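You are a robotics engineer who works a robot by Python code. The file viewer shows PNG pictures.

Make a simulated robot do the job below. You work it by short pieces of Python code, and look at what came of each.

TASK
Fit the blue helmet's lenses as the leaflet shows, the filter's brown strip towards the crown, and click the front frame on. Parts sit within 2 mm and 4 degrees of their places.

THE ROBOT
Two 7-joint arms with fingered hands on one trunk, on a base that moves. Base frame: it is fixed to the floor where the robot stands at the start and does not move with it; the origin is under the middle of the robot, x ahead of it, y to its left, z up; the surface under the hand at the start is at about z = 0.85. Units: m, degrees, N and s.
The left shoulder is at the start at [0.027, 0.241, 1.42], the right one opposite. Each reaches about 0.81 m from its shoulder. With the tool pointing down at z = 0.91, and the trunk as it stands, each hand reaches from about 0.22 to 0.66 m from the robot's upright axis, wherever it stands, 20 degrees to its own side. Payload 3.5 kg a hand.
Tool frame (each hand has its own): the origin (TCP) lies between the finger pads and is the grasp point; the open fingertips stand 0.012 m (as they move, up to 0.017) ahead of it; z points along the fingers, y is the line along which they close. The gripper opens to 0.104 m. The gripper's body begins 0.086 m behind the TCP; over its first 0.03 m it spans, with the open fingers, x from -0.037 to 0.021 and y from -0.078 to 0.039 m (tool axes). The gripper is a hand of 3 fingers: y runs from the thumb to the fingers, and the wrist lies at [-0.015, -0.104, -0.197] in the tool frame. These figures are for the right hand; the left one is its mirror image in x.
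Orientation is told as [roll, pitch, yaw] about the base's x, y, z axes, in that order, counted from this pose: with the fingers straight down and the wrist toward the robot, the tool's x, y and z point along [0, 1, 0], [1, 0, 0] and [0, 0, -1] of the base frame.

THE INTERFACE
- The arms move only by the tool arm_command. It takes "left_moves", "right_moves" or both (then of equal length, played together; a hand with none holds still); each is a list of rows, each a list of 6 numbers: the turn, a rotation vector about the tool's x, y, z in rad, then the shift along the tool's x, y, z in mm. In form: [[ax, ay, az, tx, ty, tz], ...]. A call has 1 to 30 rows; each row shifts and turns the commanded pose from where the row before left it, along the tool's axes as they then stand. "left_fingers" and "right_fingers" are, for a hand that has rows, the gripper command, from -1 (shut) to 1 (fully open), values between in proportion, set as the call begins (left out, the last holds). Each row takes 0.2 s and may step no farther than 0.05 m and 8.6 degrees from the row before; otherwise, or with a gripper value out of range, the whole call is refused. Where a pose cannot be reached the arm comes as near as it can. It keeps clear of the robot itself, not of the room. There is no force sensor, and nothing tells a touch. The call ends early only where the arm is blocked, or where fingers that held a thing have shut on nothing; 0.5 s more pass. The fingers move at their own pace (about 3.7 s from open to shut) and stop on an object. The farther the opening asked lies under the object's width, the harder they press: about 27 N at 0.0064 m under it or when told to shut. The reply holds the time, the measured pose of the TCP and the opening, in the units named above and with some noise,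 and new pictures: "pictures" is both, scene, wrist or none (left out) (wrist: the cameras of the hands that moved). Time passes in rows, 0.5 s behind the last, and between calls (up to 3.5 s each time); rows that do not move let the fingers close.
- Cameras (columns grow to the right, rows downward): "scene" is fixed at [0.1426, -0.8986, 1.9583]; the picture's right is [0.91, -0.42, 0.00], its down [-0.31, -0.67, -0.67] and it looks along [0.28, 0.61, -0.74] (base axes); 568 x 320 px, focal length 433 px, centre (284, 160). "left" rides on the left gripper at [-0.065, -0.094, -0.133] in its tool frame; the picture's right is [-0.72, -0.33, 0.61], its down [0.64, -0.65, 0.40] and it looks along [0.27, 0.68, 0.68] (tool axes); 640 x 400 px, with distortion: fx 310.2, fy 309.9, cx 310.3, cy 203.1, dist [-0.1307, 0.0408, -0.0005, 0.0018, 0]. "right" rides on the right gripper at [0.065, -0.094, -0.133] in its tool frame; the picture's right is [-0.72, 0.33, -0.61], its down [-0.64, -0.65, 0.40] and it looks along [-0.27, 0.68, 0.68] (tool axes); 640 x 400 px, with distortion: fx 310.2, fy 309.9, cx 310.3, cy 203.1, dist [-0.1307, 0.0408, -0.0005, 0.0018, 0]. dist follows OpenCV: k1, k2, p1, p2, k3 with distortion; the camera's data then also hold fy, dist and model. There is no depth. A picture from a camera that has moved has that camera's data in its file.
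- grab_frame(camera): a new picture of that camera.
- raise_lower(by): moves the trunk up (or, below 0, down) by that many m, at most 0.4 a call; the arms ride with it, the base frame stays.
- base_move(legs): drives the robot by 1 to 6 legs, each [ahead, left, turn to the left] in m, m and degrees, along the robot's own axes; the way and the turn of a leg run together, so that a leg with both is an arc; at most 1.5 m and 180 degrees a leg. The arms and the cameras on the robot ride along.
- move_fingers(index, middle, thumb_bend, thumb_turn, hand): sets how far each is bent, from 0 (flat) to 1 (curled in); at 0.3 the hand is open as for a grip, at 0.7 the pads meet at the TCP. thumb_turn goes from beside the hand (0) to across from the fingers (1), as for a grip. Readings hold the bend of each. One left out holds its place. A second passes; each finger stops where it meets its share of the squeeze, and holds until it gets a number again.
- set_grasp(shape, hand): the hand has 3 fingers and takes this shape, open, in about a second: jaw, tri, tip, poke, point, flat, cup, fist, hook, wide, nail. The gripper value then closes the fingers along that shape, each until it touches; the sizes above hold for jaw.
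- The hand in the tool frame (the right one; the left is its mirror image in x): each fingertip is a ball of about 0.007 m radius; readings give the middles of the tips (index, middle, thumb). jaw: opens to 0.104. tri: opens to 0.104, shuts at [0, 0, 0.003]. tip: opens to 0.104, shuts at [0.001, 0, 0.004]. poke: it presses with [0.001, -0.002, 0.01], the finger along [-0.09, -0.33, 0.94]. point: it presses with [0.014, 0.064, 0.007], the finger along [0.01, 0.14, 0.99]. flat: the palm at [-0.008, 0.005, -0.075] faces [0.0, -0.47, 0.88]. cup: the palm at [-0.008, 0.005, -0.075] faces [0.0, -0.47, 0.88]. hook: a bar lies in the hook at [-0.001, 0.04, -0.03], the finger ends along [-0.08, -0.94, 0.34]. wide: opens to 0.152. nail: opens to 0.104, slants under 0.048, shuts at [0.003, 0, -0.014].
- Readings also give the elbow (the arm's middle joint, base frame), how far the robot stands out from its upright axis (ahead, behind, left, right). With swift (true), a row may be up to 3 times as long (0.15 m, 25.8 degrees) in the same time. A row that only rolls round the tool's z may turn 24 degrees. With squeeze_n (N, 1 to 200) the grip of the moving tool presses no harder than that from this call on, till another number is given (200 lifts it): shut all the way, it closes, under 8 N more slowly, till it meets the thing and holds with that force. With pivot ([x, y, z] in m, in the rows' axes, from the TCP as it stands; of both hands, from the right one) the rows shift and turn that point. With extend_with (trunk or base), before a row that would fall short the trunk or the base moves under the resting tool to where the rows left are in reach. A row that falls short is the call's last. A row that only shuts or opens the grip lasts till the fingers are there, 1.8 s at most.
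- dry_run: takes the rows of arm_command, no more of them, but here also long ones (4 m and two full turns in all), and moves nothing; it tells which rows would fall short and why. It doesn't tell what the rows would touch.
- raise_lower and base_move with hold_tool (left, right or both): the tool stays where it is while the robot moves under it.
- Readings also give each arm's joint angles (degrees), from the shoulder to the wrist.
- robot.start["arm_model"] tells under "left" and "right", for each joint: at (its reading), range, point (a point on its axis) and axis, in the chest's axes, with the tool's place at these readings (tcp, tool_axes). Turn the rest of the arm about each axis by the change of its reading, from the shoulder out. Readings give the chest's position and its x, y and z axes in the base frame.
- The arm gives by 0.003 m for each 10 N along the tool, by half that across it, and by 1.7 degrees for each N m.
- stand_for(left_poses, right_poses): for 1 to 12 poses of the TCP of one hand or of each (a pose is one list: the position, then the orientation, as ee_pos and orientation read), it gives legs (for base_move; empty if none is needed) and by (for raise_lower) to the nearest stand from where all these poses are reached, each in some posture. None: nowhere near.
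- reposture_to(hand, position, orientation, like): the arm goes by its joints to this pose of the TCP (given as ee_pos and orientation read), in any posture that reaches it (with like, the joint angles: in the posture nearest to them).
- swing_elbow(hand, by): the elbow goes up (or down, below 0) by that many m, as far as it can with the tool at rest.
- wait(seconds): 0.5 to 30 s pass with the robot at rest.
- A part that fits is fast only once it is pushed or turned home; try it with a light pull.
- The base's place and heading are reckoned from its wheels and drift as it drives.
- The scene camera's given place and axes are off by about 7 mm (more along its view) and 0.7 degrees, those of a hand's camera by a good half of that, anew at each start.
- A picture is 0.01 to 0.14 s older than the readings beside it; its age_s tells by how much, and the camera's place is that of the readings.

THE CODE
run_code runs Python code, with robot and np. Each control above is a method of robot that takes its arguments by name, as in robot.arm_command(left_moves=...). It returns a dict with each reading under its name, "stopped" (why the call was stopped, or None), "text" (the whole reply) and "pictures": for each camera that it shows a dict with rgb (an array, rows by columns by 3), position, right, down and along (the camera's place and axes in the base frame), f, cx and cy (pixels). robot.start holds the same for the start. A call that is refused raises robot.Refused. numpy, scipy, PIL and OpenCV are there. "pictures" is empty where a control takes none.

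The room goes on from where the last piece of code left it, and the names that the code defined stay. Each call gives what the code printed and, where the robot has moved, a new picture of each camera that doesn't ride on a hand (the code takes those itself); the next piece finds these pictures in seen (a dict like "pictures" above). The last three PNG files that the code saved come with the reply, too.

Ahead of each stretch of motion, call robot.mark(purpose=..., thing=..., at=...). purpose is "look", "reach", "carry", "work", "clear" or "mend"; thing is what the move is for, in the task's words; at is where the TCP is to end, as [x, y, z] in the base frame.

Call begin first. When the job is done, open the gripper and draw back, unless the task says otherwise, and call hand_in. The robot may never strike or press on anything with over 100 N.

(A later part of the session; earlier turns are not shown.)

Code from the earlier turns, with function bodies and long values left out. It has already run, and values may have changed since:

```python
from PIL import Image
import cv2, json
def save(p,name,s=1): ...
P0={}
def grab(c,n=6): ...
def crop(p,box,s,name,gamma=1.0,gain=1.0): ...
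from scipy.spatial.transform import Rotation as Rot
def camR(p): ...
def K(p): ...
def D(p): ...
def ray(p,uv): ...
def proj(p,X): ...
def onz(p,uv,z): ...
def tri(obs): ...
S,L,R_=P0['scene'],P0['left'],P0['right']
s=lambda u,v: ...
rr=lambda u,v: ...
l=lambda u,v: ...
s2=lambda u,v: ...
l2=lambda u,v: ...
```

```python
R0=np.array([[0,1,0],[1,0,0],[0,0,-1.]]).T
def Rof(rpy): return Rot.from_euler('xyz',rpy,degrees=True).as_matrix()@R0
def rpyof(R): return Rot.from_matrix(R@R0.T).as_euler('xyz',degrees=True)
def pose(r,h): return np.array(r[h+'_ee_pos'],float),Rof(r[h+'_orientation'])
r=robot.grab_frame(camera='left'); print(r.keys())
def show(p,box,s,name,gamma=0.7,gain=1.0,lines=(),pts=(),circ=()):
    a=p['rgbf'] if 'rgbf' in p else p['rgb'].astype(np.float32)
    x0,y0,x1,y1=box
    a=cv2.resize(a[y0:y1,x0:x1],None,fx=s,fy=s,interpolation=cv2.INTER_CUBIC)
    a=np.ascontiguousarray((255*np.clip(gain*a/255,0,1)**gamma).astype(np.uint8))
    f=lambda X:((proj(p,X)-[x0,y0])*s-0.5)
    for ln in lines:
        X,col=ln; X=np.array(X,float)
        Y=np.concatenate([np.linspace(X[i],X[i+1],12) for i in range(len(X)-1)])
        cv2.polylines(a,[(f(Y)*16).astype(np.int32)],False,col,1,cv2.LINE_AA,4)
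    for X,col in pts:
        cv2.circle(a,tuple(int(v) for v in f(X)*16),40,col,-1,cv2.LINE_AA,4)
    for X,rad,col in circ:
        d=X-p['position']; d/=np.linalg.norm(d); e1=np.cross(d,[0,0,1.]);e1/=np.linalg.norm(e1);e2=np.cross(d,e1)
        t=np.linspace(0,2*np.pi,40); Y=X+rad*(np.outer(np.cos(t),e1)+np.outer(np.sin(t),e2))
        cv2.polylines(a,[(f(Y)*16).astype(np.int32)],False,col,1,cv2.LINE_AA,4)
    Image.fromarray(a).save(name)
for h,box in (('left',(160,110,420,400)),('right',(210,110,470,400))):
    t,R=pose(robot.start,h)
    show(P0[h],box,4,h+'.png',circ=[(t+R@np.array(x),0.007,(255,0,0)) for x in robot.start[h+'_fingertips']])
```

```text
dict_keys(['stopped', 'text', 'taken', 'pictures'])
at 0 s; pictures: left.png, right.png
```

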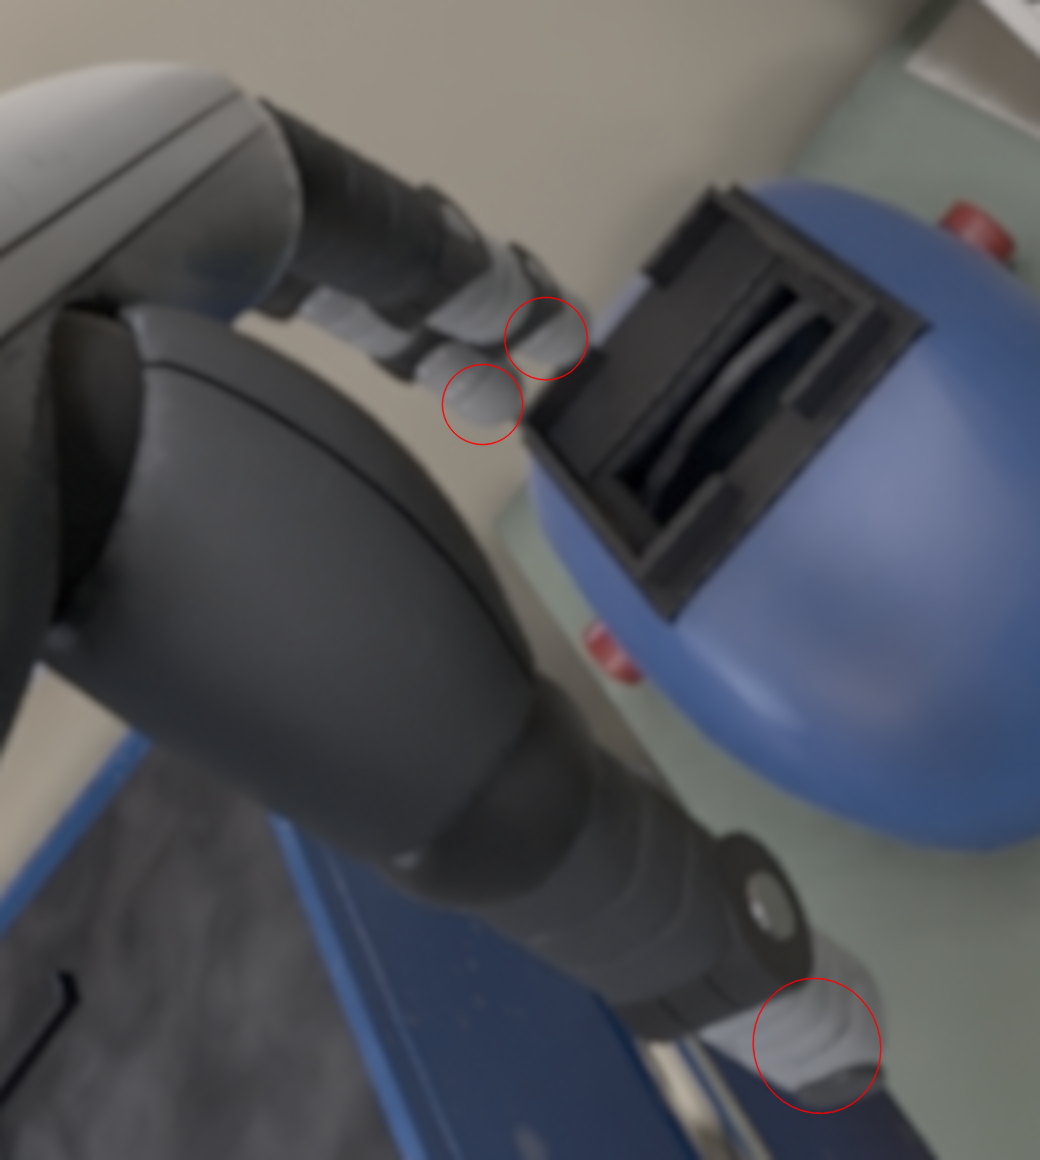

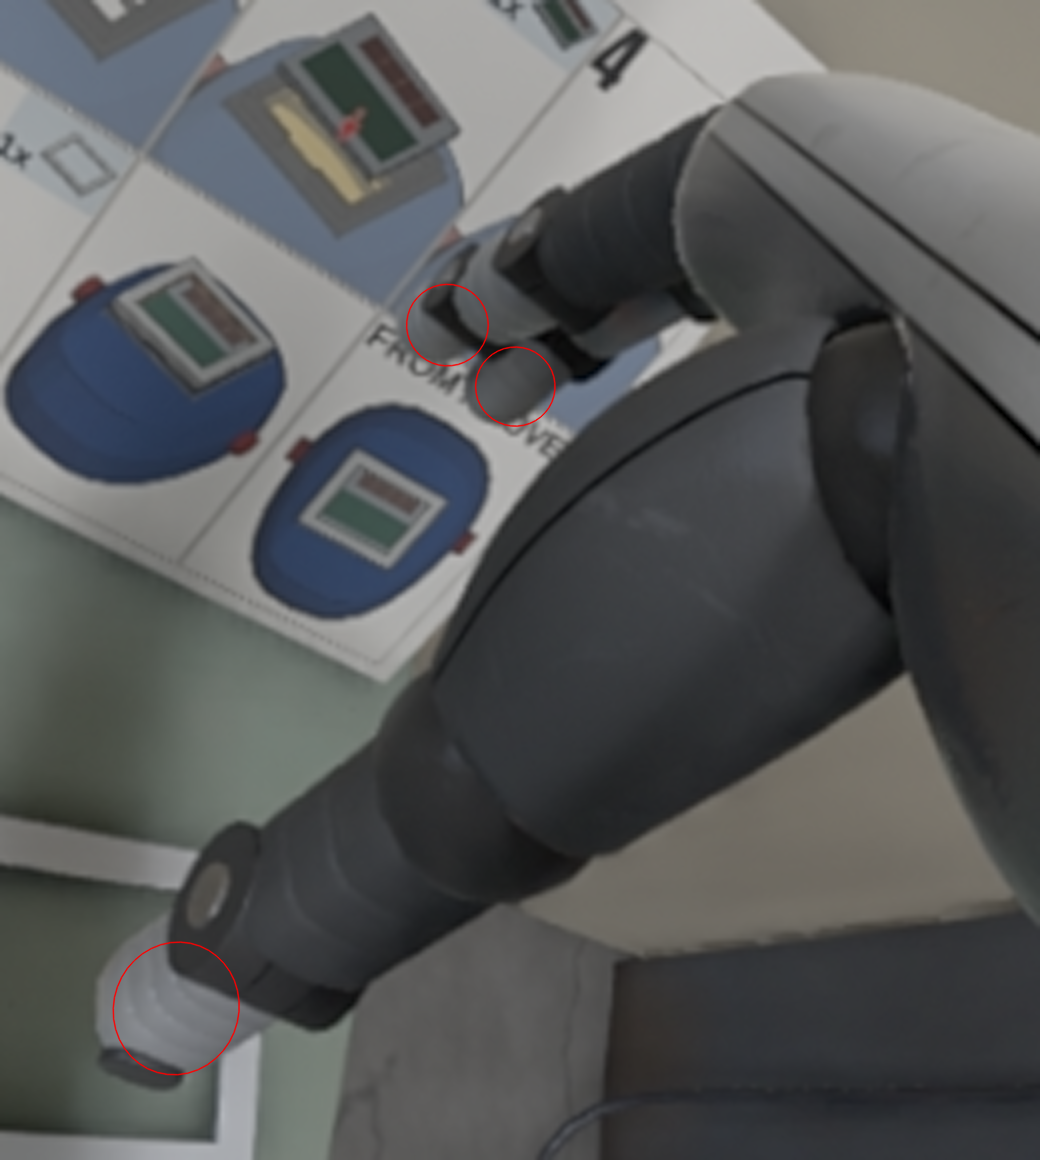

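```python
print('leaflet TL',*tri([(S,(280+318/6,75+58/6)),(L,(640/2,56/2))]))
print('leaflet BL',*tri([(R_,(30+65/4,587/4)),(L,(270+963/5,130+183/5))]))
print('leaflet BR',*tri([(R_,(30+1100/4,1120/4)),(S,(280+620/6,75+1035/6))]))
for z in (1.04,): print('TR',onz(S,(280+962/6,75+538/6),z))
for n,uv in {'table NR':(938/3,933/3),'table NL':(530/3,437/3),'table FR':(1300/3,650/3)}.items(): print(n,onz(S,uv,0.86))
AM=robot.start['arm_model']
def fk(h,q,chest=None,allp=False):
    m=AM[h]; R=np.eye(3); t=np.zeros(3); P=[]; A=[]
    for i in range(7):
        a=np.array(m['axis'][i]);a/=np.linalg.norm(a); p=np.array(m['point'][i])
        P.append(R@p+t); A.append(R@a)
        Ri=Rot.from_rotvec(a*np.radians(q[i]-m['at'][i])).as_matrix()
        t=t+R@(p-Ri@p); R=R@Ri
    cp,cR=chest if chest is not None else CH
    T=cp+cR@(R@np.array(m['tcp'])+t); RR=cR@R@np.array(m['tool_axes']).T
    if allp: return T,RR,np.array([cp+cR@p for p in P]),np.array([cR@a for a in A])
    return T,RR
def chest_of(r): return np.array(r['chest position']),np.array(r['chest axes']).T
CH=chest_of(robot.start)
def ik(h,T,R,q0,chest=None,margin=3,it=60):
    q=np.array(q0,float); lo,hi=np.array(AM[h]['range']).T; lo=lo+margin;hi=hi-margin
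    for k in range(it):
        t,RR,P,A=fk(h,q,chest,True)
        e=np.r_[T-t,0.2*Rot.from_matrix(R@RR.T).as_rotvec()]
        if np.linalg.norm(e)<1e-4: break
        J=np.vstack([np.cross(A,t-P).T,0.2*A.T])
        w=np.ones(7)
        for _ in range(3):
            Jw=J*w; dq=np.degrees(w*(Jw.T@np.linalg.solve(Jw@Jw.T+1e-4*np.eye(6),e)))
            bad=((q>=hi-1e-6)&(dq>0))|((q<=lo+1e-6)&(dq<0))
            if not bad.any(): break
            w[bad]=0
        dq*=min(1,12/max(1e-9,np.abs(dq).max())); q=np.clip(q+dq,lo,hi)
    return q,np.linalg.norm(e)
for h in ('left','right'): print(fk(h,AM[h]['at']))
qL0=AM['left']['at'];qR0=AM['right']['at']
qPl,e=ik('left',np.array([.589,.162,.99]),Rof([0,0,12]),qL0); print(qPl,e,fk('left',qPl,None,True)[2][[3,5]])
for T in ([.51,-.225,.905],[.50,-.14,.94],[.495,-.09,.945]):
  for yaw in (98,-82):
    q,e=ik('right',np.array(T),Rof([0,0,yaw]),qR0); print(T,yaw,q,e,fk('right',q,None,True)[2][[3,5]].ravel())
```

```text
leaflet TL [0.7296 0.0141 1.1181] [7.1, 7.1]
leaflet BL [ 0.5816 -0.019   0.851 ] [0.3, 0.3]
leaflet BR [ 0.6744 -0.4225  0.8591] [5.8, 5.8]
TR [ 0.8901 -0.3398  1.04  ]
table NR [ 0.4072 -0.5033  0.86  ]
table NL [0.2457 0.2337 0.86  ]
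table FR [ 0.8802 -0.3938  0.86  ]
(array([0.3893, 0.1295, 1.1671]), array([[-0.0001,  1.    ,  0.    ],
       [ 1.    ,  0.0001,  0.    ],
       [ 0.    , -0.    , -1.    ]]))
(array([ 0.498 , -0.2712,  1.1333]), array([[-0.0004,  1.    ,  0.    ],
       [ 1.    ,  0.0004, -0.0003],
       [-0.0003, -0.    , -1.    ]]))
[ 33.3584  -2.3702 -14.3814  65.399  -11.4255 -64.2208  29.0661] 3.2110949275327794e-05 [[0.2117 0.2208 1.1805]
 [0.4836 0.1551 1.1873]]
[0.51, -0.225, 0.905] 98 [  55.8879    9.5682  -31.1562    7.4222   71.5066  -73.6348 -119.1462] 0.02103584935001641 [ 0.2867 -0.2761  1.2674  0.5163 -0.3187  1.1131]
[0.51, -0.225, 0.905] -82 [ 37.1292  -8.747  -11.3251  39.2833 -37.3751 -82.7857 103.3373] 2.327114271284175e-05 [ 0.2252 -0.1892  1.1964  0.4805 -0.1237  1.1023]
[0.5, -0.14, 0.94] 98 [ 50.3616   8.0024 -34.5457  28.7516  70.1428 -76.0096 -99.6678] 5.9582121924201996e-05 [ 0.271  -0.2664  1.2417  0.5294 -0.2413  1.1373]
[0.5, -0.14, 0.94] -82 [ 38.0421 -16.7171 -15.7027  41.3281 -38.9515 -91.9188 107.2393] 5.2860435587636854e-05 [ 0.2219 -0.1464  1.2077  0.4705 -0.0387  1.1373]
[0.495, -0.09, 0.945] 98 [ 48.8341   4.9302 -36.9732  34.0751  68.729  -74.1012 -92.4241] 8.595466177664188e-05 [ 0.2664 -0.2493  1.2341  0.5244 -0.1913  1.1423]
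[0.495, -0.09, 0.945] -82 [ 45.4775 -20.     -28.3324  28.1374 -26.4866 -92.2197 117.5439] 5.06157908140237e-05 [ 0.2406 -0.1246  1.2386  0.4655  0.0112  1.1423]
at 0 s; pictures: none, as the robot has not moved
```

```python
import time
def Rz(a): return Rot.from_euler('z',a,degrees=True).as_matrix()
def Ry(a): return Rot.from_euler('y',a,degrees=True).as_matrix()
def Rx(a): return Rot.from_euler('x',a,degrees=True).as_matrix()
def H(t,R):
    M=np.eye(4);M[:3,:3]=R;M[:3,3]=t;return M
def interp(A,B,s):
    rv=Rot.from_matrix(A[:3,:3].T@B[:3,:3]).as_rotvec()
    return H(A[:3,3]*(1-s)+B[:3,3]*s,A[:3,:3]@Rot.from_rotvec(rv*s).as_matrix())
def follow(h,A,B,q,chest,n=5):
    for s_ in np.linspace(0,1,n+1)[1:]:
        M=interp(A,B,s_); q,e=ik(h,M[:3,3],M[:3,:3],q,chest,it=15 if s_<1 else 40)
    return q,e
ch=(CH[0]+[0,0,-0.08],CH[1])
Pl=H([.589,.162,1.03],Rof([0,0,12])); qPl,e=ik('left',Pl[:3,3],Pl[:3,:3],qL0,ch); print(qPl,e)
Pk=H([.50,-.14,1.0],Rof([0,0,98])); qPk,e=follow('right',H([.4977,-.27,1.05],R0),Pk,qR0,ch); print(qPk,e)
print(ik('right',np.array([.51,-.225,.895]),Rof([0,0,98]),qPk,ch))
# right tool in left-tool (plate) frame : x_R=x_L, y_R=z_L, z_R=-y_L
G=H([-.04,.035,0],np.array([[1,0,0],[0,0,1],[0,-1,0.]]).T)
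t0=time.time();res=[]
for yaw in (-60,-30,0,30):
  for pitch in (-90,-65,-40):
    for roll in (-40,0,40):
      RL=Rz(yaw)@Ry(pitch)@Rz(roll)@R0
      Hh=H([.47,0.0,1.12],RL)
      ql,el=follow('left',Pl,Hh,qPl,ch); qr,er=follow('right',Pk,Hh@G,qPk,ch)
      aL=np.degrees(Rot.from_matrix(RL.T@Pl[:3,:3]).magnitude());aR=np.degrees(Rot.from_matrix((Hh@G)[:3,:3].T@Pk[:3,:3]).magnitude())
      if el<1e-3 and er<1e-3: res.append((np.linalg.norm(ql-qPl)+np.linalg.norm(qr-qPk),yaw,pitch,roll,round(aL),round(aR),ql.round(),qr.round()))
res.sort(key=lambda x:x[0])
for x in res: print(*x)
print(time.time()-t0)
```

```text
[ 38.7858  -2.8496 -12.907   81.3092  -9.5221 -84.9185  23.6396] 3.4096124515684822e-06
[ 49.1811  17.0998 -30.9309  64.2453  70.5787 -93.1519 -74.2888] 1.5660280510062683e-05
(array([  52.7966,   16.2007,  -30.6129,   29.9156,   71.0288,  -84.388 , -103.9968]), np.float64(4.14197375366006e-05))
184.65857041057512 30 -65 -40 68 88 [ 21.  -1. -63. 103. -70. -75.  33.] [  56.    7.  -24.   68.   60. -101.   24.]
195.73350488280727 0 -40 0 42 107 [ 12.  -6. -45. 117. -47. -69.  39.] [  88.  -15.  -38.   11.   42. -107.   23.]
203.0765029390936 30 -90 -40 92 78 [ 23.   2. -69.  87. -97. -74.  49.] [ 41.  11. -17.  89.  61. -85.  14.]
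204.37788980776392 0 -40 -40 65 127 [ 21.   7. -42. 123.  -8. -66.  -0.] [  51.    7.  -20.   77.   56. -111.   64.]
211.5299272753214 30 -65 0 67 72 [ 19. -14. -58.  82. -94. -88.  77.] [  68.   -3.  -39.   68.   39. -110.   14.]
222.13965510087684 -30 -40 0 57 133 [ 12.   5. -30. 123.   4. -53.   7.] [  76.    9.  -56.   61.   73. -112.   77.]
225.5530924428188 0 -65 -40 81 114 [ 11.  13. -47. 118. -44. -36.  18.] [  39.   10.  -18.  101.   45. -101.   58.]
248.61345062359447 30 -90 0 91 68 [  22.  -14.  -60.   60. -115.  -93.   96.] [  51.    6.  -34.  103.   30. -102.   18.]
250.1320743908015 0 -65 0 66 100 [  2.  -3. -45. 107. -87. -44.  73.] [  71.    7.  -51.   79.   49. -112.   53.]
266.99947722446433 0 -65 40 70 98 [  3. -16. -45.  96. -97. -66. 107.] [  90.  -18.  -83.   44.   52. -112.   32.]
269.6436082935521 -30 -65 0 76 129 [  2.   8. -30. 114. -12.  -9.  19.] [  78.   13.  -65.   87.   62. -112.   93.]
277.7678197294628 0 -90 -40 101 104 [  13.   16.  -54.  101. -113.  -36.   77.] [ 25.   8. -16. 118.  31. -86.  45.]
278.0483676299207 -30 -40 -40 90 152 [ 27.  19. -33. 117.  44. -53. -33.] [  35.    6.  -15.  107.   43. -112.   97.]
289.2239930509338 -30 -65 -40 101 141 [ 26.  34. -51. 113.  19.  -6. -13.] [  27.    1.  -20.  122.   16. -109.   82.]
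296.4523226782188 -60 -40 0 81 160 [ 21.  11. -20. 110.  60. -56. -33.] [  66.   17.  -50.   85.   73. -112.  118.]
305.4364745640122 -30 -90 -40 115 131 [  9.  14. -29.  96. -30.  33.   7.] [ 12. -10. -24. 130. -14. -92.  59.]
307.800366021739 0 -90 0 91 98 [  11.    2.  -52.   86. -125.  -60.  116.] [  59.   11.  -51.  109.   25. -112.   58.]
337.0010847955208 -30 -90 0 97 128 [ -2.  -9. -15.  91. -28.  39.  24.] [  89.   12.  -86.  103.   55. -112.  113.]
342.3183243061718 0 -90 40 93 104 [   8.  -14.  -44.   76. -124.  -74.  145.] [  98.   -9. -100.   79.   56. -112.   67.]
362.49399328018006 -60 -40 -40 117 178 [ 36.  15. -25.  94.  85. -71. -75.] [  28.    6.  -28.  125.   25. -112.  133.]
381.78924915219227 -60 -90 -40 133 159 [ 45.  29. -70.  71.   8.  62.   4.] [  9. -20. -41. 121. -54. -99.  85.]
392.586786856441 -60 -65 0 94 159 [ 16.  19. -27. 100. 114. -30. -83.] [  84.   14.  -75.   90.   74. -112.  132.]
403.6928290030344 -60 -65 -40 124 168 [  30.   23.  -32.   89.  120.  -53. -113.] [  16.  -19.  -28.  126.  -28. -112.   92.]
0.5201396942138672
at 0 s; pictures: none, as the robot has not moved
```

```python
from scipy.optimize import minimize
# plate frame in rack (= left tool frame): x=e(-x base), y=u(up), z=-n(+y base)
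Rrack=Rz(8)@np.array([[-1,0,0],[0,0,1],[0,1,0.]]).T
Prack=H([.46,-.147,.96],Rrack)
def Gof(flip,alpha,sx):
    Rg=np.array([[1,0,0],[0,0,1],[0,-1,0.]]).T
    if flip: Rg=Rg@Rz(180)
    return H([sx,.037,0],Rz(alpha)@Rg)
out={}
for flip in (0,1):
  for alpha,sx in ((0,-.04),(25,-.04),(-25,.04),(-50,.045),(-90,.048)):
    G=Gof(flip,alpha,sx); Pk=Prack@G
    qPk,e0=follow('right',H([.4977,-.27,1.05],R0),Pk,qR0,ch,8)
    def cost(x,ret=False):
        Hh=H([.47+.1*x[3],0.1*x[4],1.13+.1*x[5]],Rot.from_rotvec(x[:3]).as_matrix()@Pl[:3,:3])
        ql,el=follow('left',Pl,Hh,qPl,ch,3); qr,er=follow('right',Pk,Hh@G,qPk,ch,3)
        c=np.hypot(np.linalg.norm(ql-qPl),np.linalg.norm(qr-qPk))+5000*(el+er)+10*np.sum(x[3:]**2)+300*max(0,-.4-x[5])+2*max(0,-100-qr[5])+2*max(0,-100-ql[5])
        return (c,Hh,ql,qr) if ret else c
    x0=np.r_[Rot.from_matrix(interp(Pl,Prack,.5)[:3,:3]@Pl[:3,:3].T).as_rotvec(),0,0,0]
    o=minimize(cost,x0,method='COBYLA',options=dict(maxiter=120,rhobeg=.3))
    c,Hh,ql,qr=cost(o.x,True); out[flip,alpha]=Hh
    print(flip,alpha,'pick',qPk.round(),round(e0,4),'c',round(c),Hh[:3,3],'zL',Hh[:3,2].round(2),'yL',Hh[:3,1].round(2),ql.round(),qr.round())
```

```text
0 0 pick [ 49.  17. -31.  64.  71. -93. -75.] 0.0001 c 117 [0.4788 0.0245 1.1068] zL [ 0.68  0.66 -0.31] yL [ 0.72 -0.54  0.44] [ 28.   0. -67.  98. -63. -85.  15.] [ 64.   1. -21.  29.  76. -92.  -3.]
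0 25 pick [  73.    1.  -31.    5.   65. -100.  -88.] 0.0192 c 127 [0.4784 0.0185 1.1206] zL [ 0.56  0.31 -0.77] yL [ 0.83 -0.15  0.54] [ 23.  -6. -51. 111. -47. -85.  27.] [ 82.  -5. -26.   5.  66. -98.  21.]
0 -25 pick [ 22.  39. -30. 112.  68. -69. -69.] 0.0 c 129 [ 0.4821 -0.0004  1.1189] zL [0.7  0.61 0.37] yL [ 0.57 -0.79  0.21] [ 36.   3. -83.  80. -82. -82.   8.] [ 41.  16. -20.  82.  93. -72.  -9.]
0 -50 pick [ 17.  56. -46. 121.  52. -29. -67.] 0.0 c 187 [0.5    0.0409 1.1215] zL [ 0.51  0.68 -0.53] yL [0.51 0.25 0.82] [  32.  -19.  -54.   71.  -82. -101.   63.] [  84.  -20.  -73.   55.   43. -100.   -7.]
0 -90 pick [-15.  30. -18. 108. -47.  22. -22.] 0.0 c 186 [0.5091 0.0229 1.1248] zL [ 0.55  0.72 -0.42] yL [0.49 0.12 0.86] [  34.  -20.  -57.   63.  -84. -100.   64.] [ 46. -20. -58.  86. -28. -99. -43.]
1 0 pick [  37.  -20.  -12.   70.  -48. -112.   86.] 0.0 c 263 [0.4475 0.0729 1.1916] zL [0.46 0.7  0.56] yL [-0.02 -0.61  0.79] [  33.    2.  -71.   65. -124. -101.   56.] [ 102.    0.  -92.   53.  115. -100.  168.]
1 25 pick [  66.  -20.  -11.   16.  -30. -112.   91.] 0.0087 c 247 [ 0.5049 -0.0349  1.1047] zL [0.9  0.   0.43] yL [-0.24 -0.83  0.51] [  33.   10.  -73.   67. -130.  -61.   83.] [  70.   10.  -52.   17.  113. -112.  142.]
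1 -25 pick [   6.  -12.  -26.  111.  -53. -103.   96.] 0.0 c 206 [ 0.4206 -0.0641  1.2644] zL [-0.58 -0.52  0.62] yL [ 0.34 -0.85 -0.39] [  36.  -20.    6.   72.   88. -100.   65.] [  12.  -20.   27.  115.   78. -100.   90.]
1 -50 pick [-16. -20. -21. 116. -68. -64. 114.] 0.0 c 982 [ 0.5241 -0.0203  1.1266] zL [ 0.12  0.91 -0.39] yL [-0.32  0.4   0.86] [  38.  -20.  -54.   56.  -88. -112.   95.] [  29.  -20.  -60.   74.  -81. -112.  136.]
1 -90 pick [-16.   4. -33. 104. -88. -62. 169.] 0.0464 c 151 [ 0.496  -0.0711  1.1419] zL [ 0.01 -0.92 -0.39] yL [ 0.59  0.32 -0.74] [  34.  -20.  -12.   97.   14. -100.   92.] [  11.    7.  -42.   72. -161.  -58.   80.]
at 0 s; pictures: none, as the robot has not moved
```

```python
for n,o in {'gasket far top':[rr(208,90),l(190,495)],'filter far top (-y)':[rr(473,254),l(388,305)],'filter far top (+y)':[rr(436,229),l(357,335)],'clear far top':[rr(633,347),l(516,176)],'yellow far top':[rr(803,521),l(711,123)],'rack far +y':[rr(195,183),l(124,755)]}.items(): print(n,*tri(o))
for n,(u,v) in {'y1n':(441,1056),'y2n':(488,1077),'y1f':(773,505),'c1n':(217,973),'c2n':(264,991),'c2f':(645,428),'f2n':(42,906),'f2f':(490,342),'g2f':(303,232),'g1f':(256,207)}.items(): print(n,onz(*rr(u,v),0.868))
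for n,(u,v,z) in {'yn':(520,1012,.904),'yf':(803,521,.904),'cn':(238,893,.946),'cf':(633,347,.946)}.items(): print(n,onz(*rr(u,v),z))
t,R=pose(robot.start,'right')
def onplane(p,uv,X0,n):
    o,d=ray(p,uv); return o+d*((X0-o)@n)/(d@n)
for n,(u,v) in {'PIP':(520,230),'DIP':(450,272),'thumb IP':(208,893),'knuckle':(720,110)}.items():
    for x in (0.012,0.018,0.022): print(n,R.T@(onplane(R_,(210+u/4,110+v/4),t+R[:,0]*x,R[:,0])-t))
crop(S,(160,15,250,95),12,'a.png',0.6)
```

```text
gasket far top [ 0.5061 -0.0922  0.9481] [0.2, 0.2]
filter far top (-y) [ 0.5127 -0.1448  0.9454] [0.0, 0.0]
filter far top (+y) [ 0.512  -0.1368  0.9453] [0.1, 0.1]
clear far top [ 0.5174 -0.1784  0.9447] [0.0, 0.0]
yellow far top [ 0.5222 -0.2275  0.9072] [0.2, 0.2]
rack far +y [ 0.5184 -0.0735  0.8548] [0.3, 0.3]
y1n [ 0.4047 -0.2373  0.868 ]
y2n [ 0.4055 -0.2473  0.868 ]
y1f [ 0.5344 -0.2215  0.868 ]
c1n [ 0.399  -0.1944  0.868 ]
c2n [ 0.4    -0.2031  0.868 ]
c2f [ 0.5311 -0.1865  0.868 ]
f2n [ 0.3956 -0.1635  0.868 ]
f2f [ 0.5255 -0.147   0.868 ]
g2f [ 0.5199 -0.1008  0.868 ]
g1f [ 0.5181 -0.0901  0.868 ]
yn [ 0.4163 -0.2414  0.904 ]
yf [ 0.5235 -0.2276  0.904 ]
cn [ 0.4093 -0.1913  0.946 ]
cf [ 0.517  -0.1785  0.946 ]
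PIP [ 0.012   0.0591 -0.0205]
PIP [ 0.018   0.0411 -0.0335]
PIP [ 0.022   0.0291 -0.0421]
DIP [ 0.012   0.0623 -0.0017]
DIP [ 0.018   0.044  -0.0169]
DIP [ 0.022   0.0317 -0.027 ]
thumb IP [ 0.012  -0.054  -0.0187]
thumb IP [ 0.018  -0.0589 -0.0319]
thumb IP [ 0.022  -0.0622 -0.0407]
knuckle [ 0.012   0.0521 -0.0624]
knuckle [ 0.018   0.0349 -0.0706]
knuckle [ 0.022   0.0234 -0.076 ]
at 0 s; pictures: a.png
```

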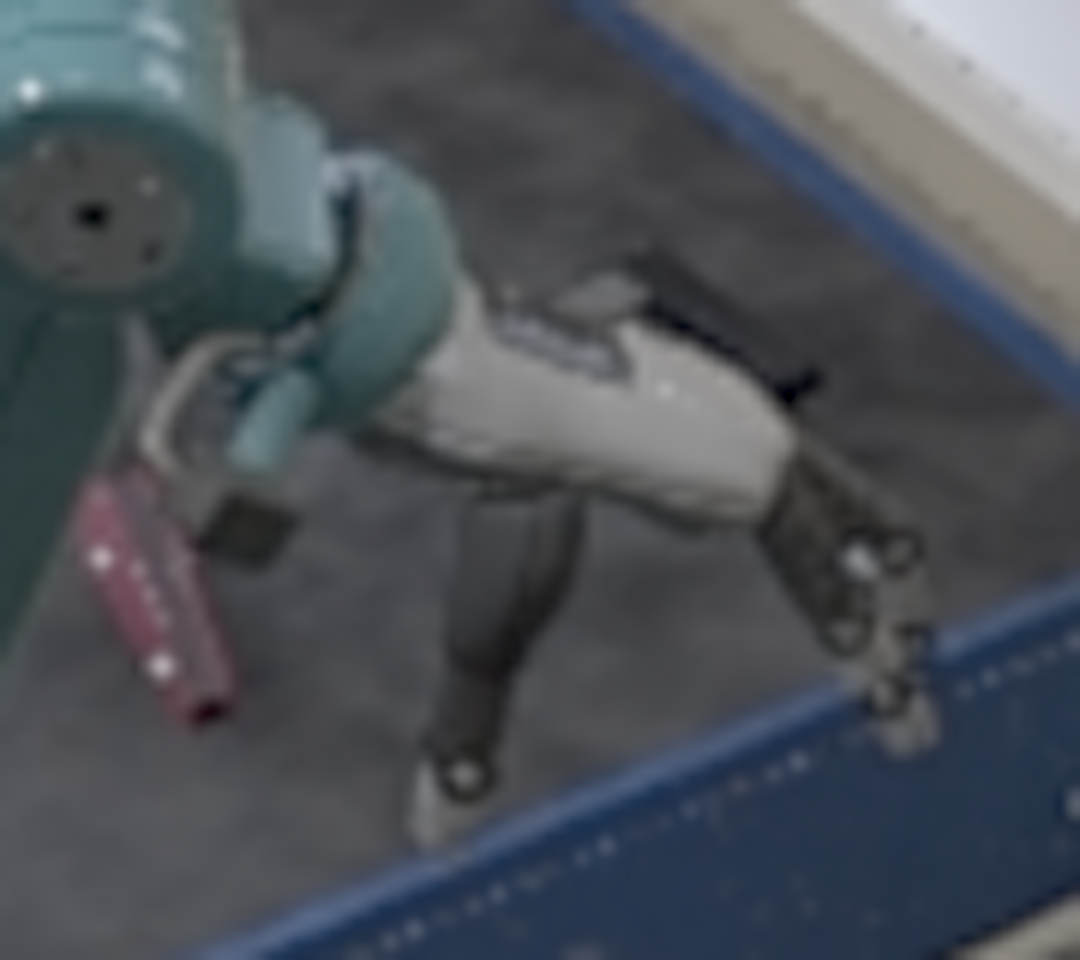

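```python
LOG=[robot.start]; V={'s0':S,'l0':L,'r0':R_}
def brief(r):
    LOG.append(r)
    print('t',r.get('time'),'stopped',r['stopped'])
    for h in ('left','right'):
        print(h,r[h+'_ee_pos'],r[h+'_orientation'],'w',r[h+'_grip_width'],'bend',r[h+'_bend'],'q',r[h+'_joint angles'])
        print('    tips',r[h+'_fingertips'])
robot.mark(purpose='reach',thing='yellow inner lens',at=[0.508,-0.229,0.90])
r=robot.raise_lower(by=-0.08); print(r['text']); LOG.append(r)
CH=chest_of(r)
ps=[robot.grab_frame(camera='left')['pictures']['left'] for i in range(4)]
for p in ps: print(p['position'],p['along'],p['age_s'],p['rgb'][100,100])
```

```text
time: 1.5
left_ee_pos: [0.3888, 0.1296, 1.0882]
left_orientation: [-0.1, -0.1, 0.0]
left_grip_width: 0.1038
left_shape: jaw
left_bend: [0.3, 0.3, 0.3, 0.97]
left_fingertips: [[-0.0065, 0.0582, 0.0026], [0.0105, 0.0585, 0.0042], [-0.0002, -0.0588, 0.0019]]
left_joint angles: [16.5, -5.5, -20.3, 136.0, -14.0, -115.0, 11.0]
left_elbow: [0.1323, 0.2023, 1.0573]
right_ee_pos: [0.4966, -0.2701, 1.0543]
right_orientation: [0.1, 0.0, 0.0]
right_grip_width: 0.1036
right_shape: jaw
right_bend: [0.3, 0.3, 0.3, 0.97]
right_fingertips: [[0.006, 0.0576, 0.0034], [-0.0113, 0.059, 0.0044], [0.0002, -0.0593, 0.0019]]
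right_joint angles: [26.2, 25.8, -10.9, 112.6, 21.9, -92.9, 19.0]
right_elbow: [0.172, -0.3678, 1.1003]
trunk travel left (down, up): [-0.435, 0.319]
robot x, y, heading: [-0.0005, 0.0022, 0.4]
stands out: [0.573, 0.24, 0.298, 0.436]
chest position: [0.0154, -0.0003, 1.3412]
chest axes: [[0.999, 0.0, -0.0449], [0.0, 1.0, 0.0], [0.0449, 0.0, 0.999]]
[0.2953 0.0652 1.2201] [ 0.6849  0.2674 -0.6778] 0.04 [151 141 125]
[0.2953 0.0652 1.2201] [ 0.6849  0.2674 -0.6778] 0.04 [149 137 124]
[0.2953 0.0652 1.2201] [ 0.6849  0.2674 -0.6778] 0.04 [157 146 129]
[0.2953 0.0652 1.2201] [ 0.6849  0.2674 -0.6778] 0.04 [150 140 123]
at 2 s; pictures: scene
```

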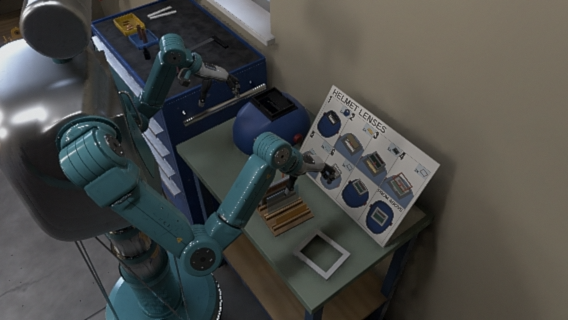

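```python
def snap(tag,cams=('scene','left','right'),n=8):
    for c in cams:
        p=grab(c,n); p['cam']=c; p['rd']={k:v for k,v in LOG[-1].items() if k!='pictures'}; V[c[0]+str(tag)]=p
for c in ('scene','left','right'): P0[c]['cam']=c; P0[c]['rd']=robot.start
snap(1)
show(V['l1'],(0,0,640,400),2,'a.png',0.75); show(V['r1'],(0,0,640,400),2,'b.png',0.75); crop(V['s1'],(225,75,320,160),10,'c.png',0.5)
def meas(h,r=None):
    t,R=pose(r or LOG[-1],h); return H(t,R)
def rows_from(A,poses):
    rows=[]
    for B in poses:
        d=np.linalg.inv(A)@B
        rows.append([float(v) for v in np.r_[Rot.from_matrix(d[:3,:3]).as_rotvec(),d[:3,3]*1000]]); A=B
    return rows
def dense(ws,blend=0.03):
    # polyline of poses with rounded corners
    pts=[ws[0]]
    dist=lambda A,B:max(np.linalg.norm(A[:3,3]-B[:3,3]),0.2*Rot.from_matrix(A[:3,:3].T@B[:3,:3]).magnitude(),1e-9)
    cur=ws[0]
    for i in range(1,len(ws)):
        if i<len(ws)-1:
            a=interp(ws[i],ws[i-1],min(.45,blend/dist(ws[i],ws[i-1]))); b=interp(ws[i],ws[i+1],min(.45,blend/dist(ws[i],ws[i+1])))
            pts+=[interp(cur,a,s_) for s_ in np.linspace(0,1,20)[1:]]
            pts+=[interp(interp(a,ws[i],s_),interp(ws[i],b,s_),s_) for s_ in np.linspace(0,1,12)[1:]]; cur=b
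        else: pts+=[interp(cur,ws[i],s_) for s_ in np.linspace(0,1,20)[1:]]
    return pts
def cumlen(pts,v,w):
    return np.r_[0,np.cumsum([max(np.linalg.norm(A[:3,3]-B[:3,3])/v,np.degrees(Rot.from_matrix(A[:3,:3].T@B[:3,:3]).magnitude())/w,1e-9) for A,B in zip(pts,pts[1:])])]
def profile(n):
    k=np.arange(n)+.5; ramp=max(1.,min(3.,n/3)); v=np.minimum(1,np.minimum(k,n-k)/ramp); return np.cumsum(v)/v.sum(),v.max()/v.sum()
def sample(pts,cl,n):
    o=[]
    for s_ in profile(n)[0]*cl[-1]:
        i=min(len(cl)-2,max(0,np.searchsorted(cl,s_)-1)); o.append(interp(pts[i],pts[i+1],min(1,(s_-cl[i])/(cl[i+1]-cl[i]))))
    return o
CMD={'left':meas('left'),'right':meas('right')}
def plan(left=None,right=None,v=0.035,w=8.0,blend=0.03,n=None):
    P={h:dense([CMD[h]]+list(ws),blend) for h,ws in (('left',left),('right',right)) if ws is not None}
    C={h:cumlen(P[h],v,w) for h in P}; Lm=max(c[-1] for c in C.values())
    if n is None:
        n=1
        while profile(n)[1]*Lm>1: n+=1
    return {h:sample(P[h],C[h],n) for h in P}
def dry(pl):
    r=robot.dry_run(**{h+'_moves':rows_from(CMD[h],pl[h]) for h in pl}); print(len(list(pl.values())[0]),'rows:',r['text'])
def run(pl,**kw):
    r=robot.arm_command(**{h+'_moves':rows_from(CMD[h],pl[h]) for h in pl},**kw)
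    for h in pl: CMD[h]=pl[h][-1]
    brief(r)
    for h in pl:
        M=meas(h); print(h,'err mm',((M[:3,3]-CMD[h][:3,3])*1000).round(1),'deg',np.degrees(Rot.from_matrix(M[:3,:3]@CMD[h][:3,:3].T).as_rotvec()).round(2))
    return r
def go(left=None,right=None,v=0.035,w=8.0,blend=0.03,n=None,**kw): return run(plan(left,right,v,w,blend,n),**kw)
pl=plan(right=[H([.507,-.233,.985],Rof([0,0,97.2]))]); dry(pl)
```

```text
16 rows: every row is in reach
right fingertips at the last pose, as now bent (base frame): [[0.495, -0.177, 0.981], [0.511, -0.174, 0.98], [0.515, -0.293, 0.983]]
at 2 s; pictures: scene, a.png, b.png, c.png
```

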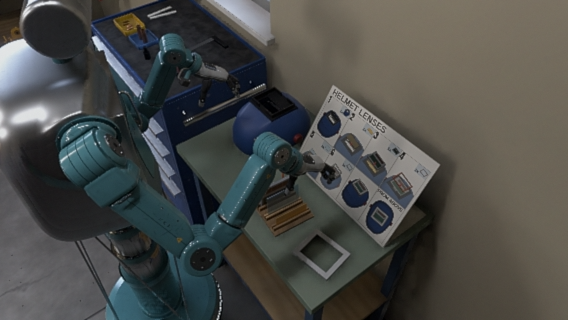

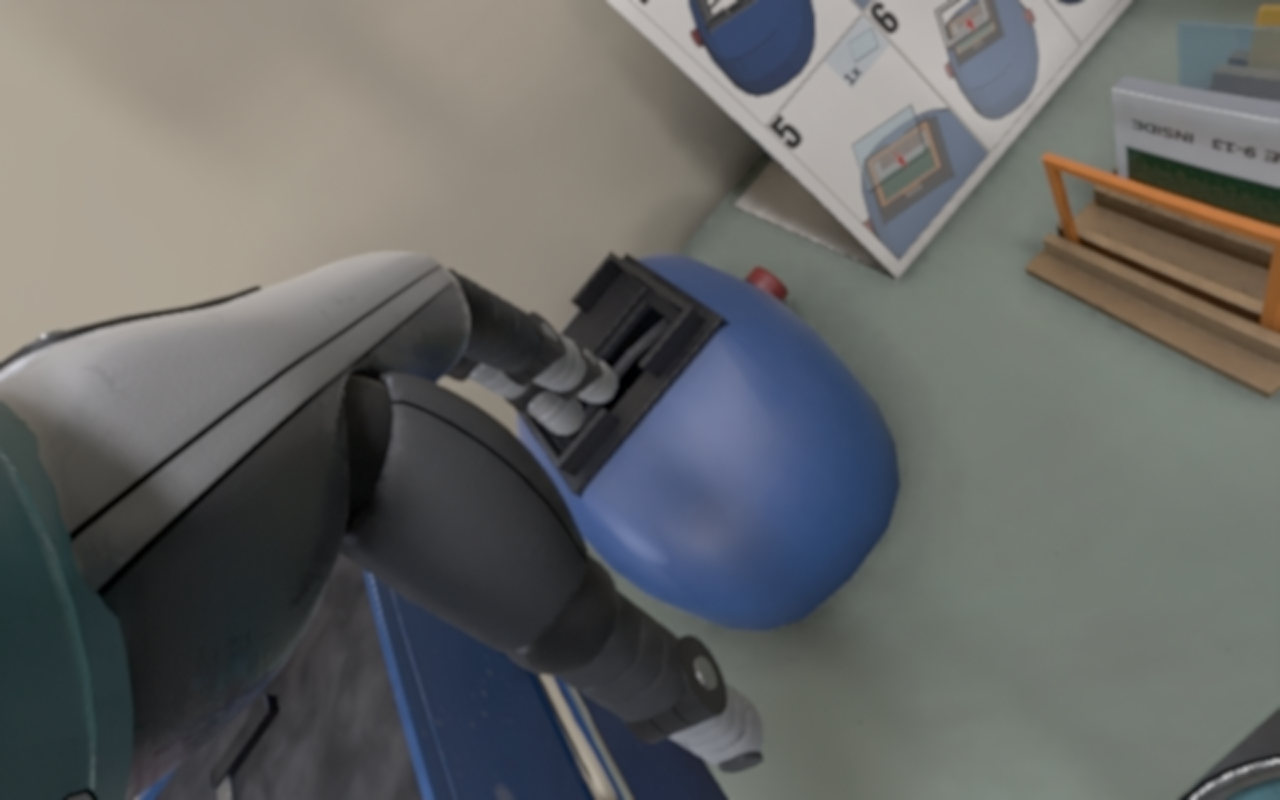

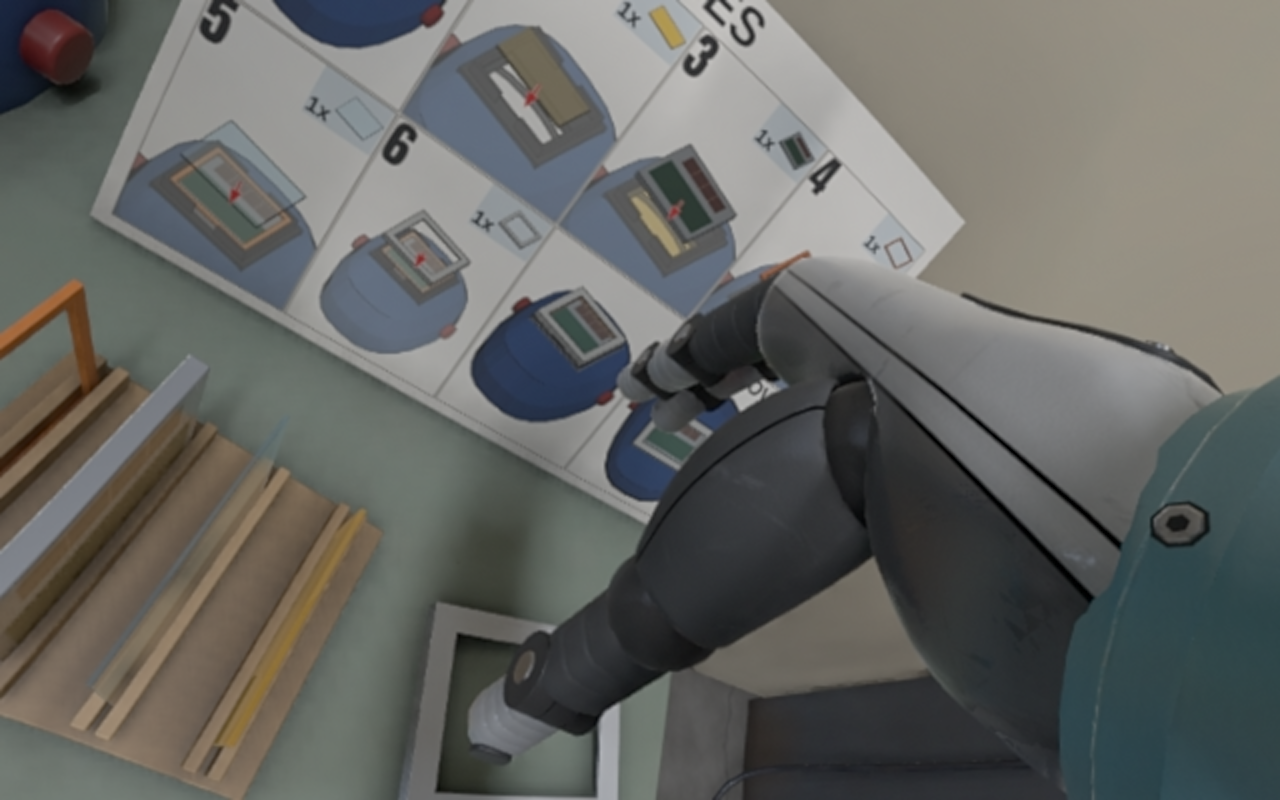

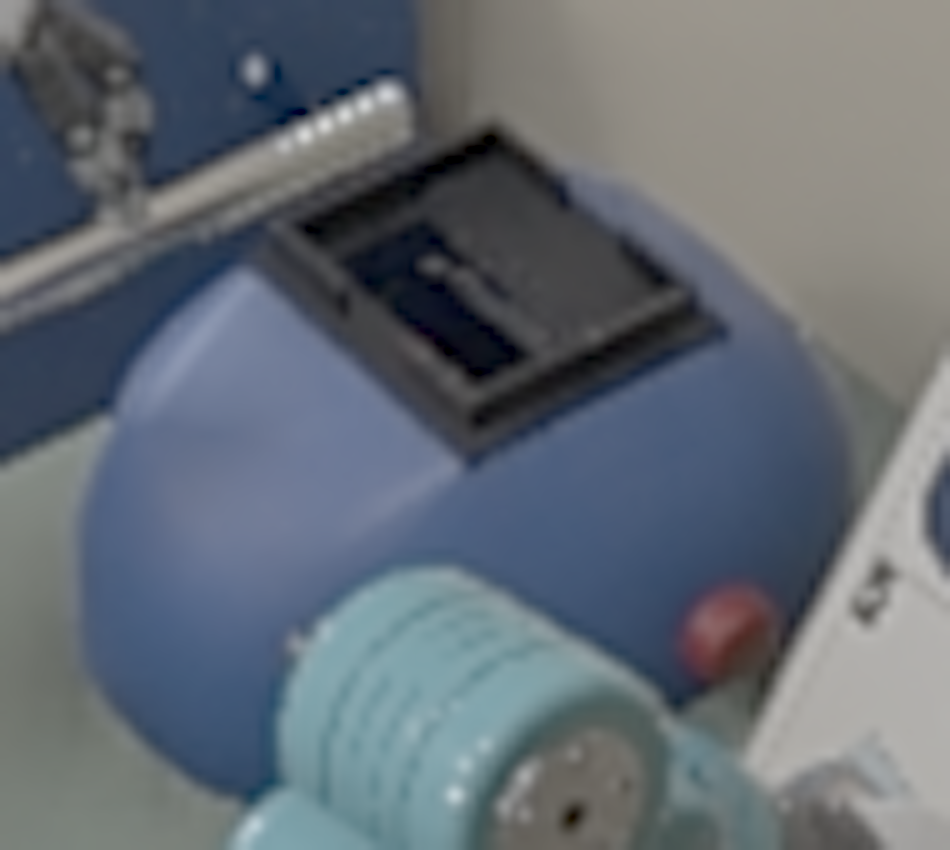

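```python
gv=lambda w:float(np.clip(2*w/0.104-1,-1,1))
r=go(right=[H([.508,-.232,.975],Rof([0,0,97.2]))],right_fingers=gv(0.018))
snap(2,('scene','left','right'))
show(V['l2'],(440,0,640,200),5,'a.png',0.75); show(V['r2'],(0,0,640,400),2,'b.png',0.75)
```

```text
t 5.0 stopped None
left [0.3885, 0.1296, 1.0868] [-0.1, 0.0, 0.0] w 0.1038 bend [0.3, 0.3, 0.3, 0.97] q [16.4, -5.4, -20.4, 136.0, -13.9, -115.0, 11.0]
    tips [[-0.0065, 0.0582, 0.0026], [0.0105, 0.0585, 0.0042], [-0.0002, -0.0588, 0.0019]]
right [0.5092, -0.2317, 0.974] [-0.1, -0.1, 97.3] w 0.0173 bend [0.63, 0.63, 0.63, 1.0] q [49.4, 24.4, -27.2, 57.2, 73.3, -94.5, -86.7]
    tips [[0.006, 0.0161, 0.0039], [-0.0113, 0.0161, 0.0049], [0.0004, -0.0169, 0.0029]]
right err mm [ 1.2  0.3 -1. ] deg [ 0.11 -0.09  0.1 ]
at 5 s; pictures: scene, a.png, b.png
```

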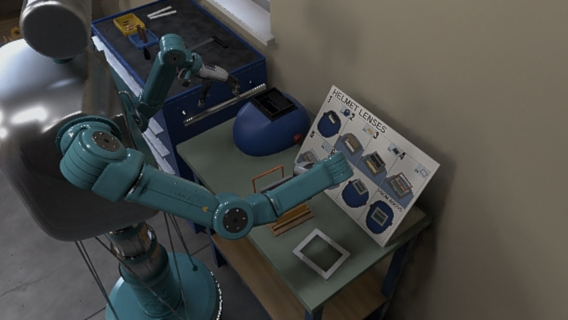

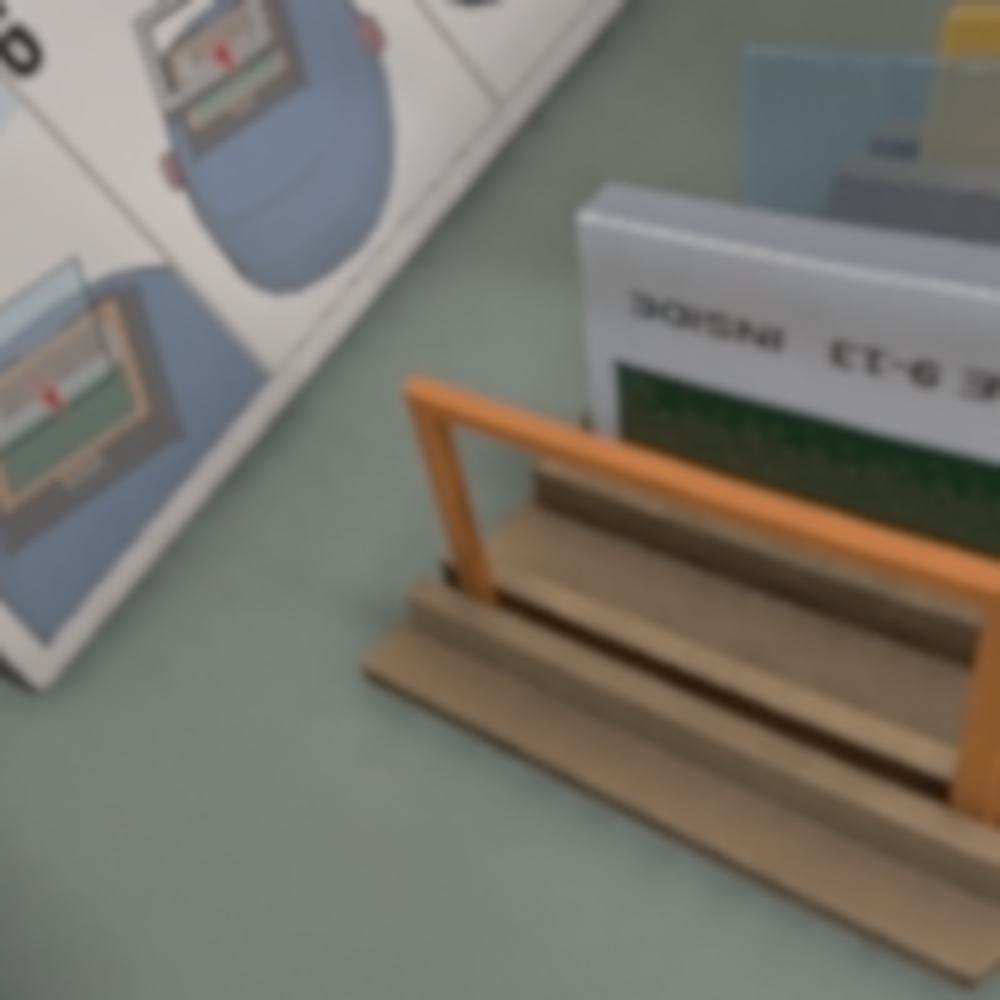

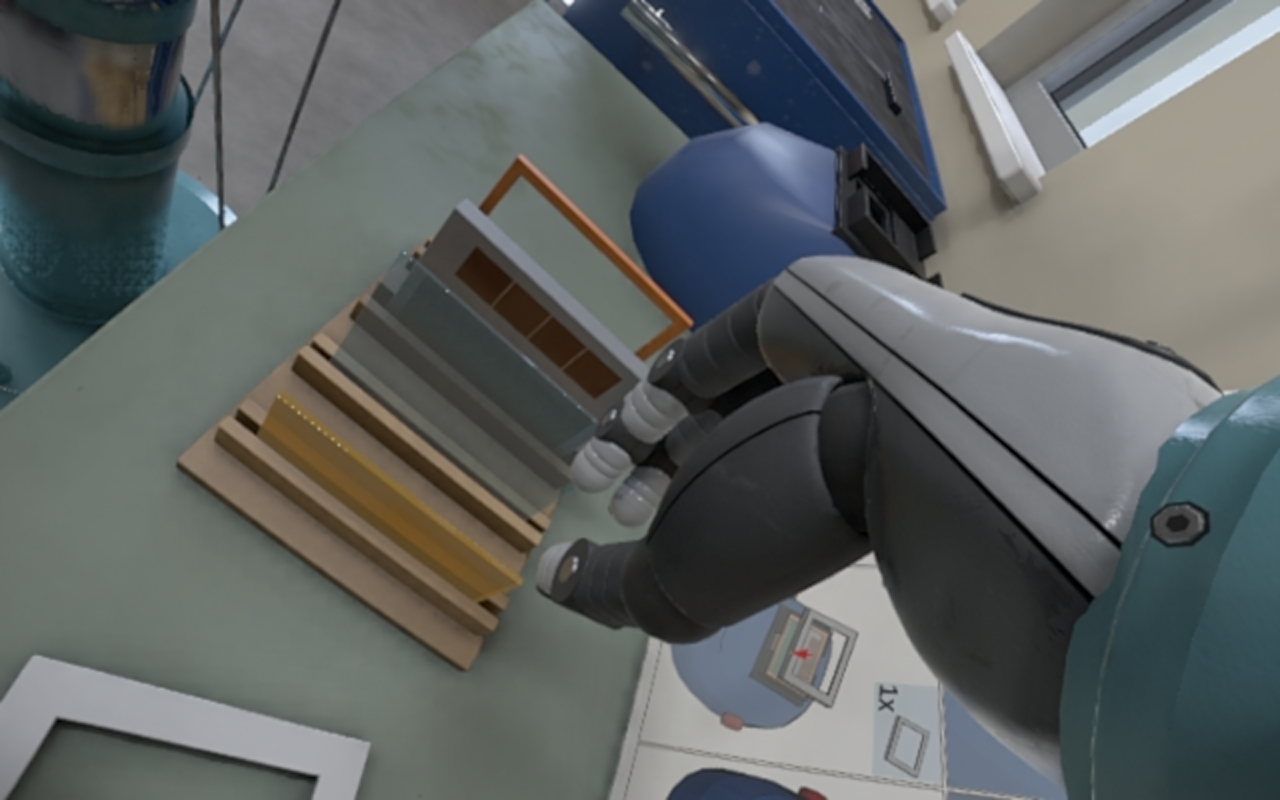

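```python
crop(V['r2'],(80,60,360,350),5,'a.png',0.7); crop(V['r1'],(0,125,260,400),5,'b.png',0.7); crop(V['r2'],(400,55,490,150),10,'c.png',0.5)
```

```text
at 5 s; pictures: a.png, b.png, c.png
```

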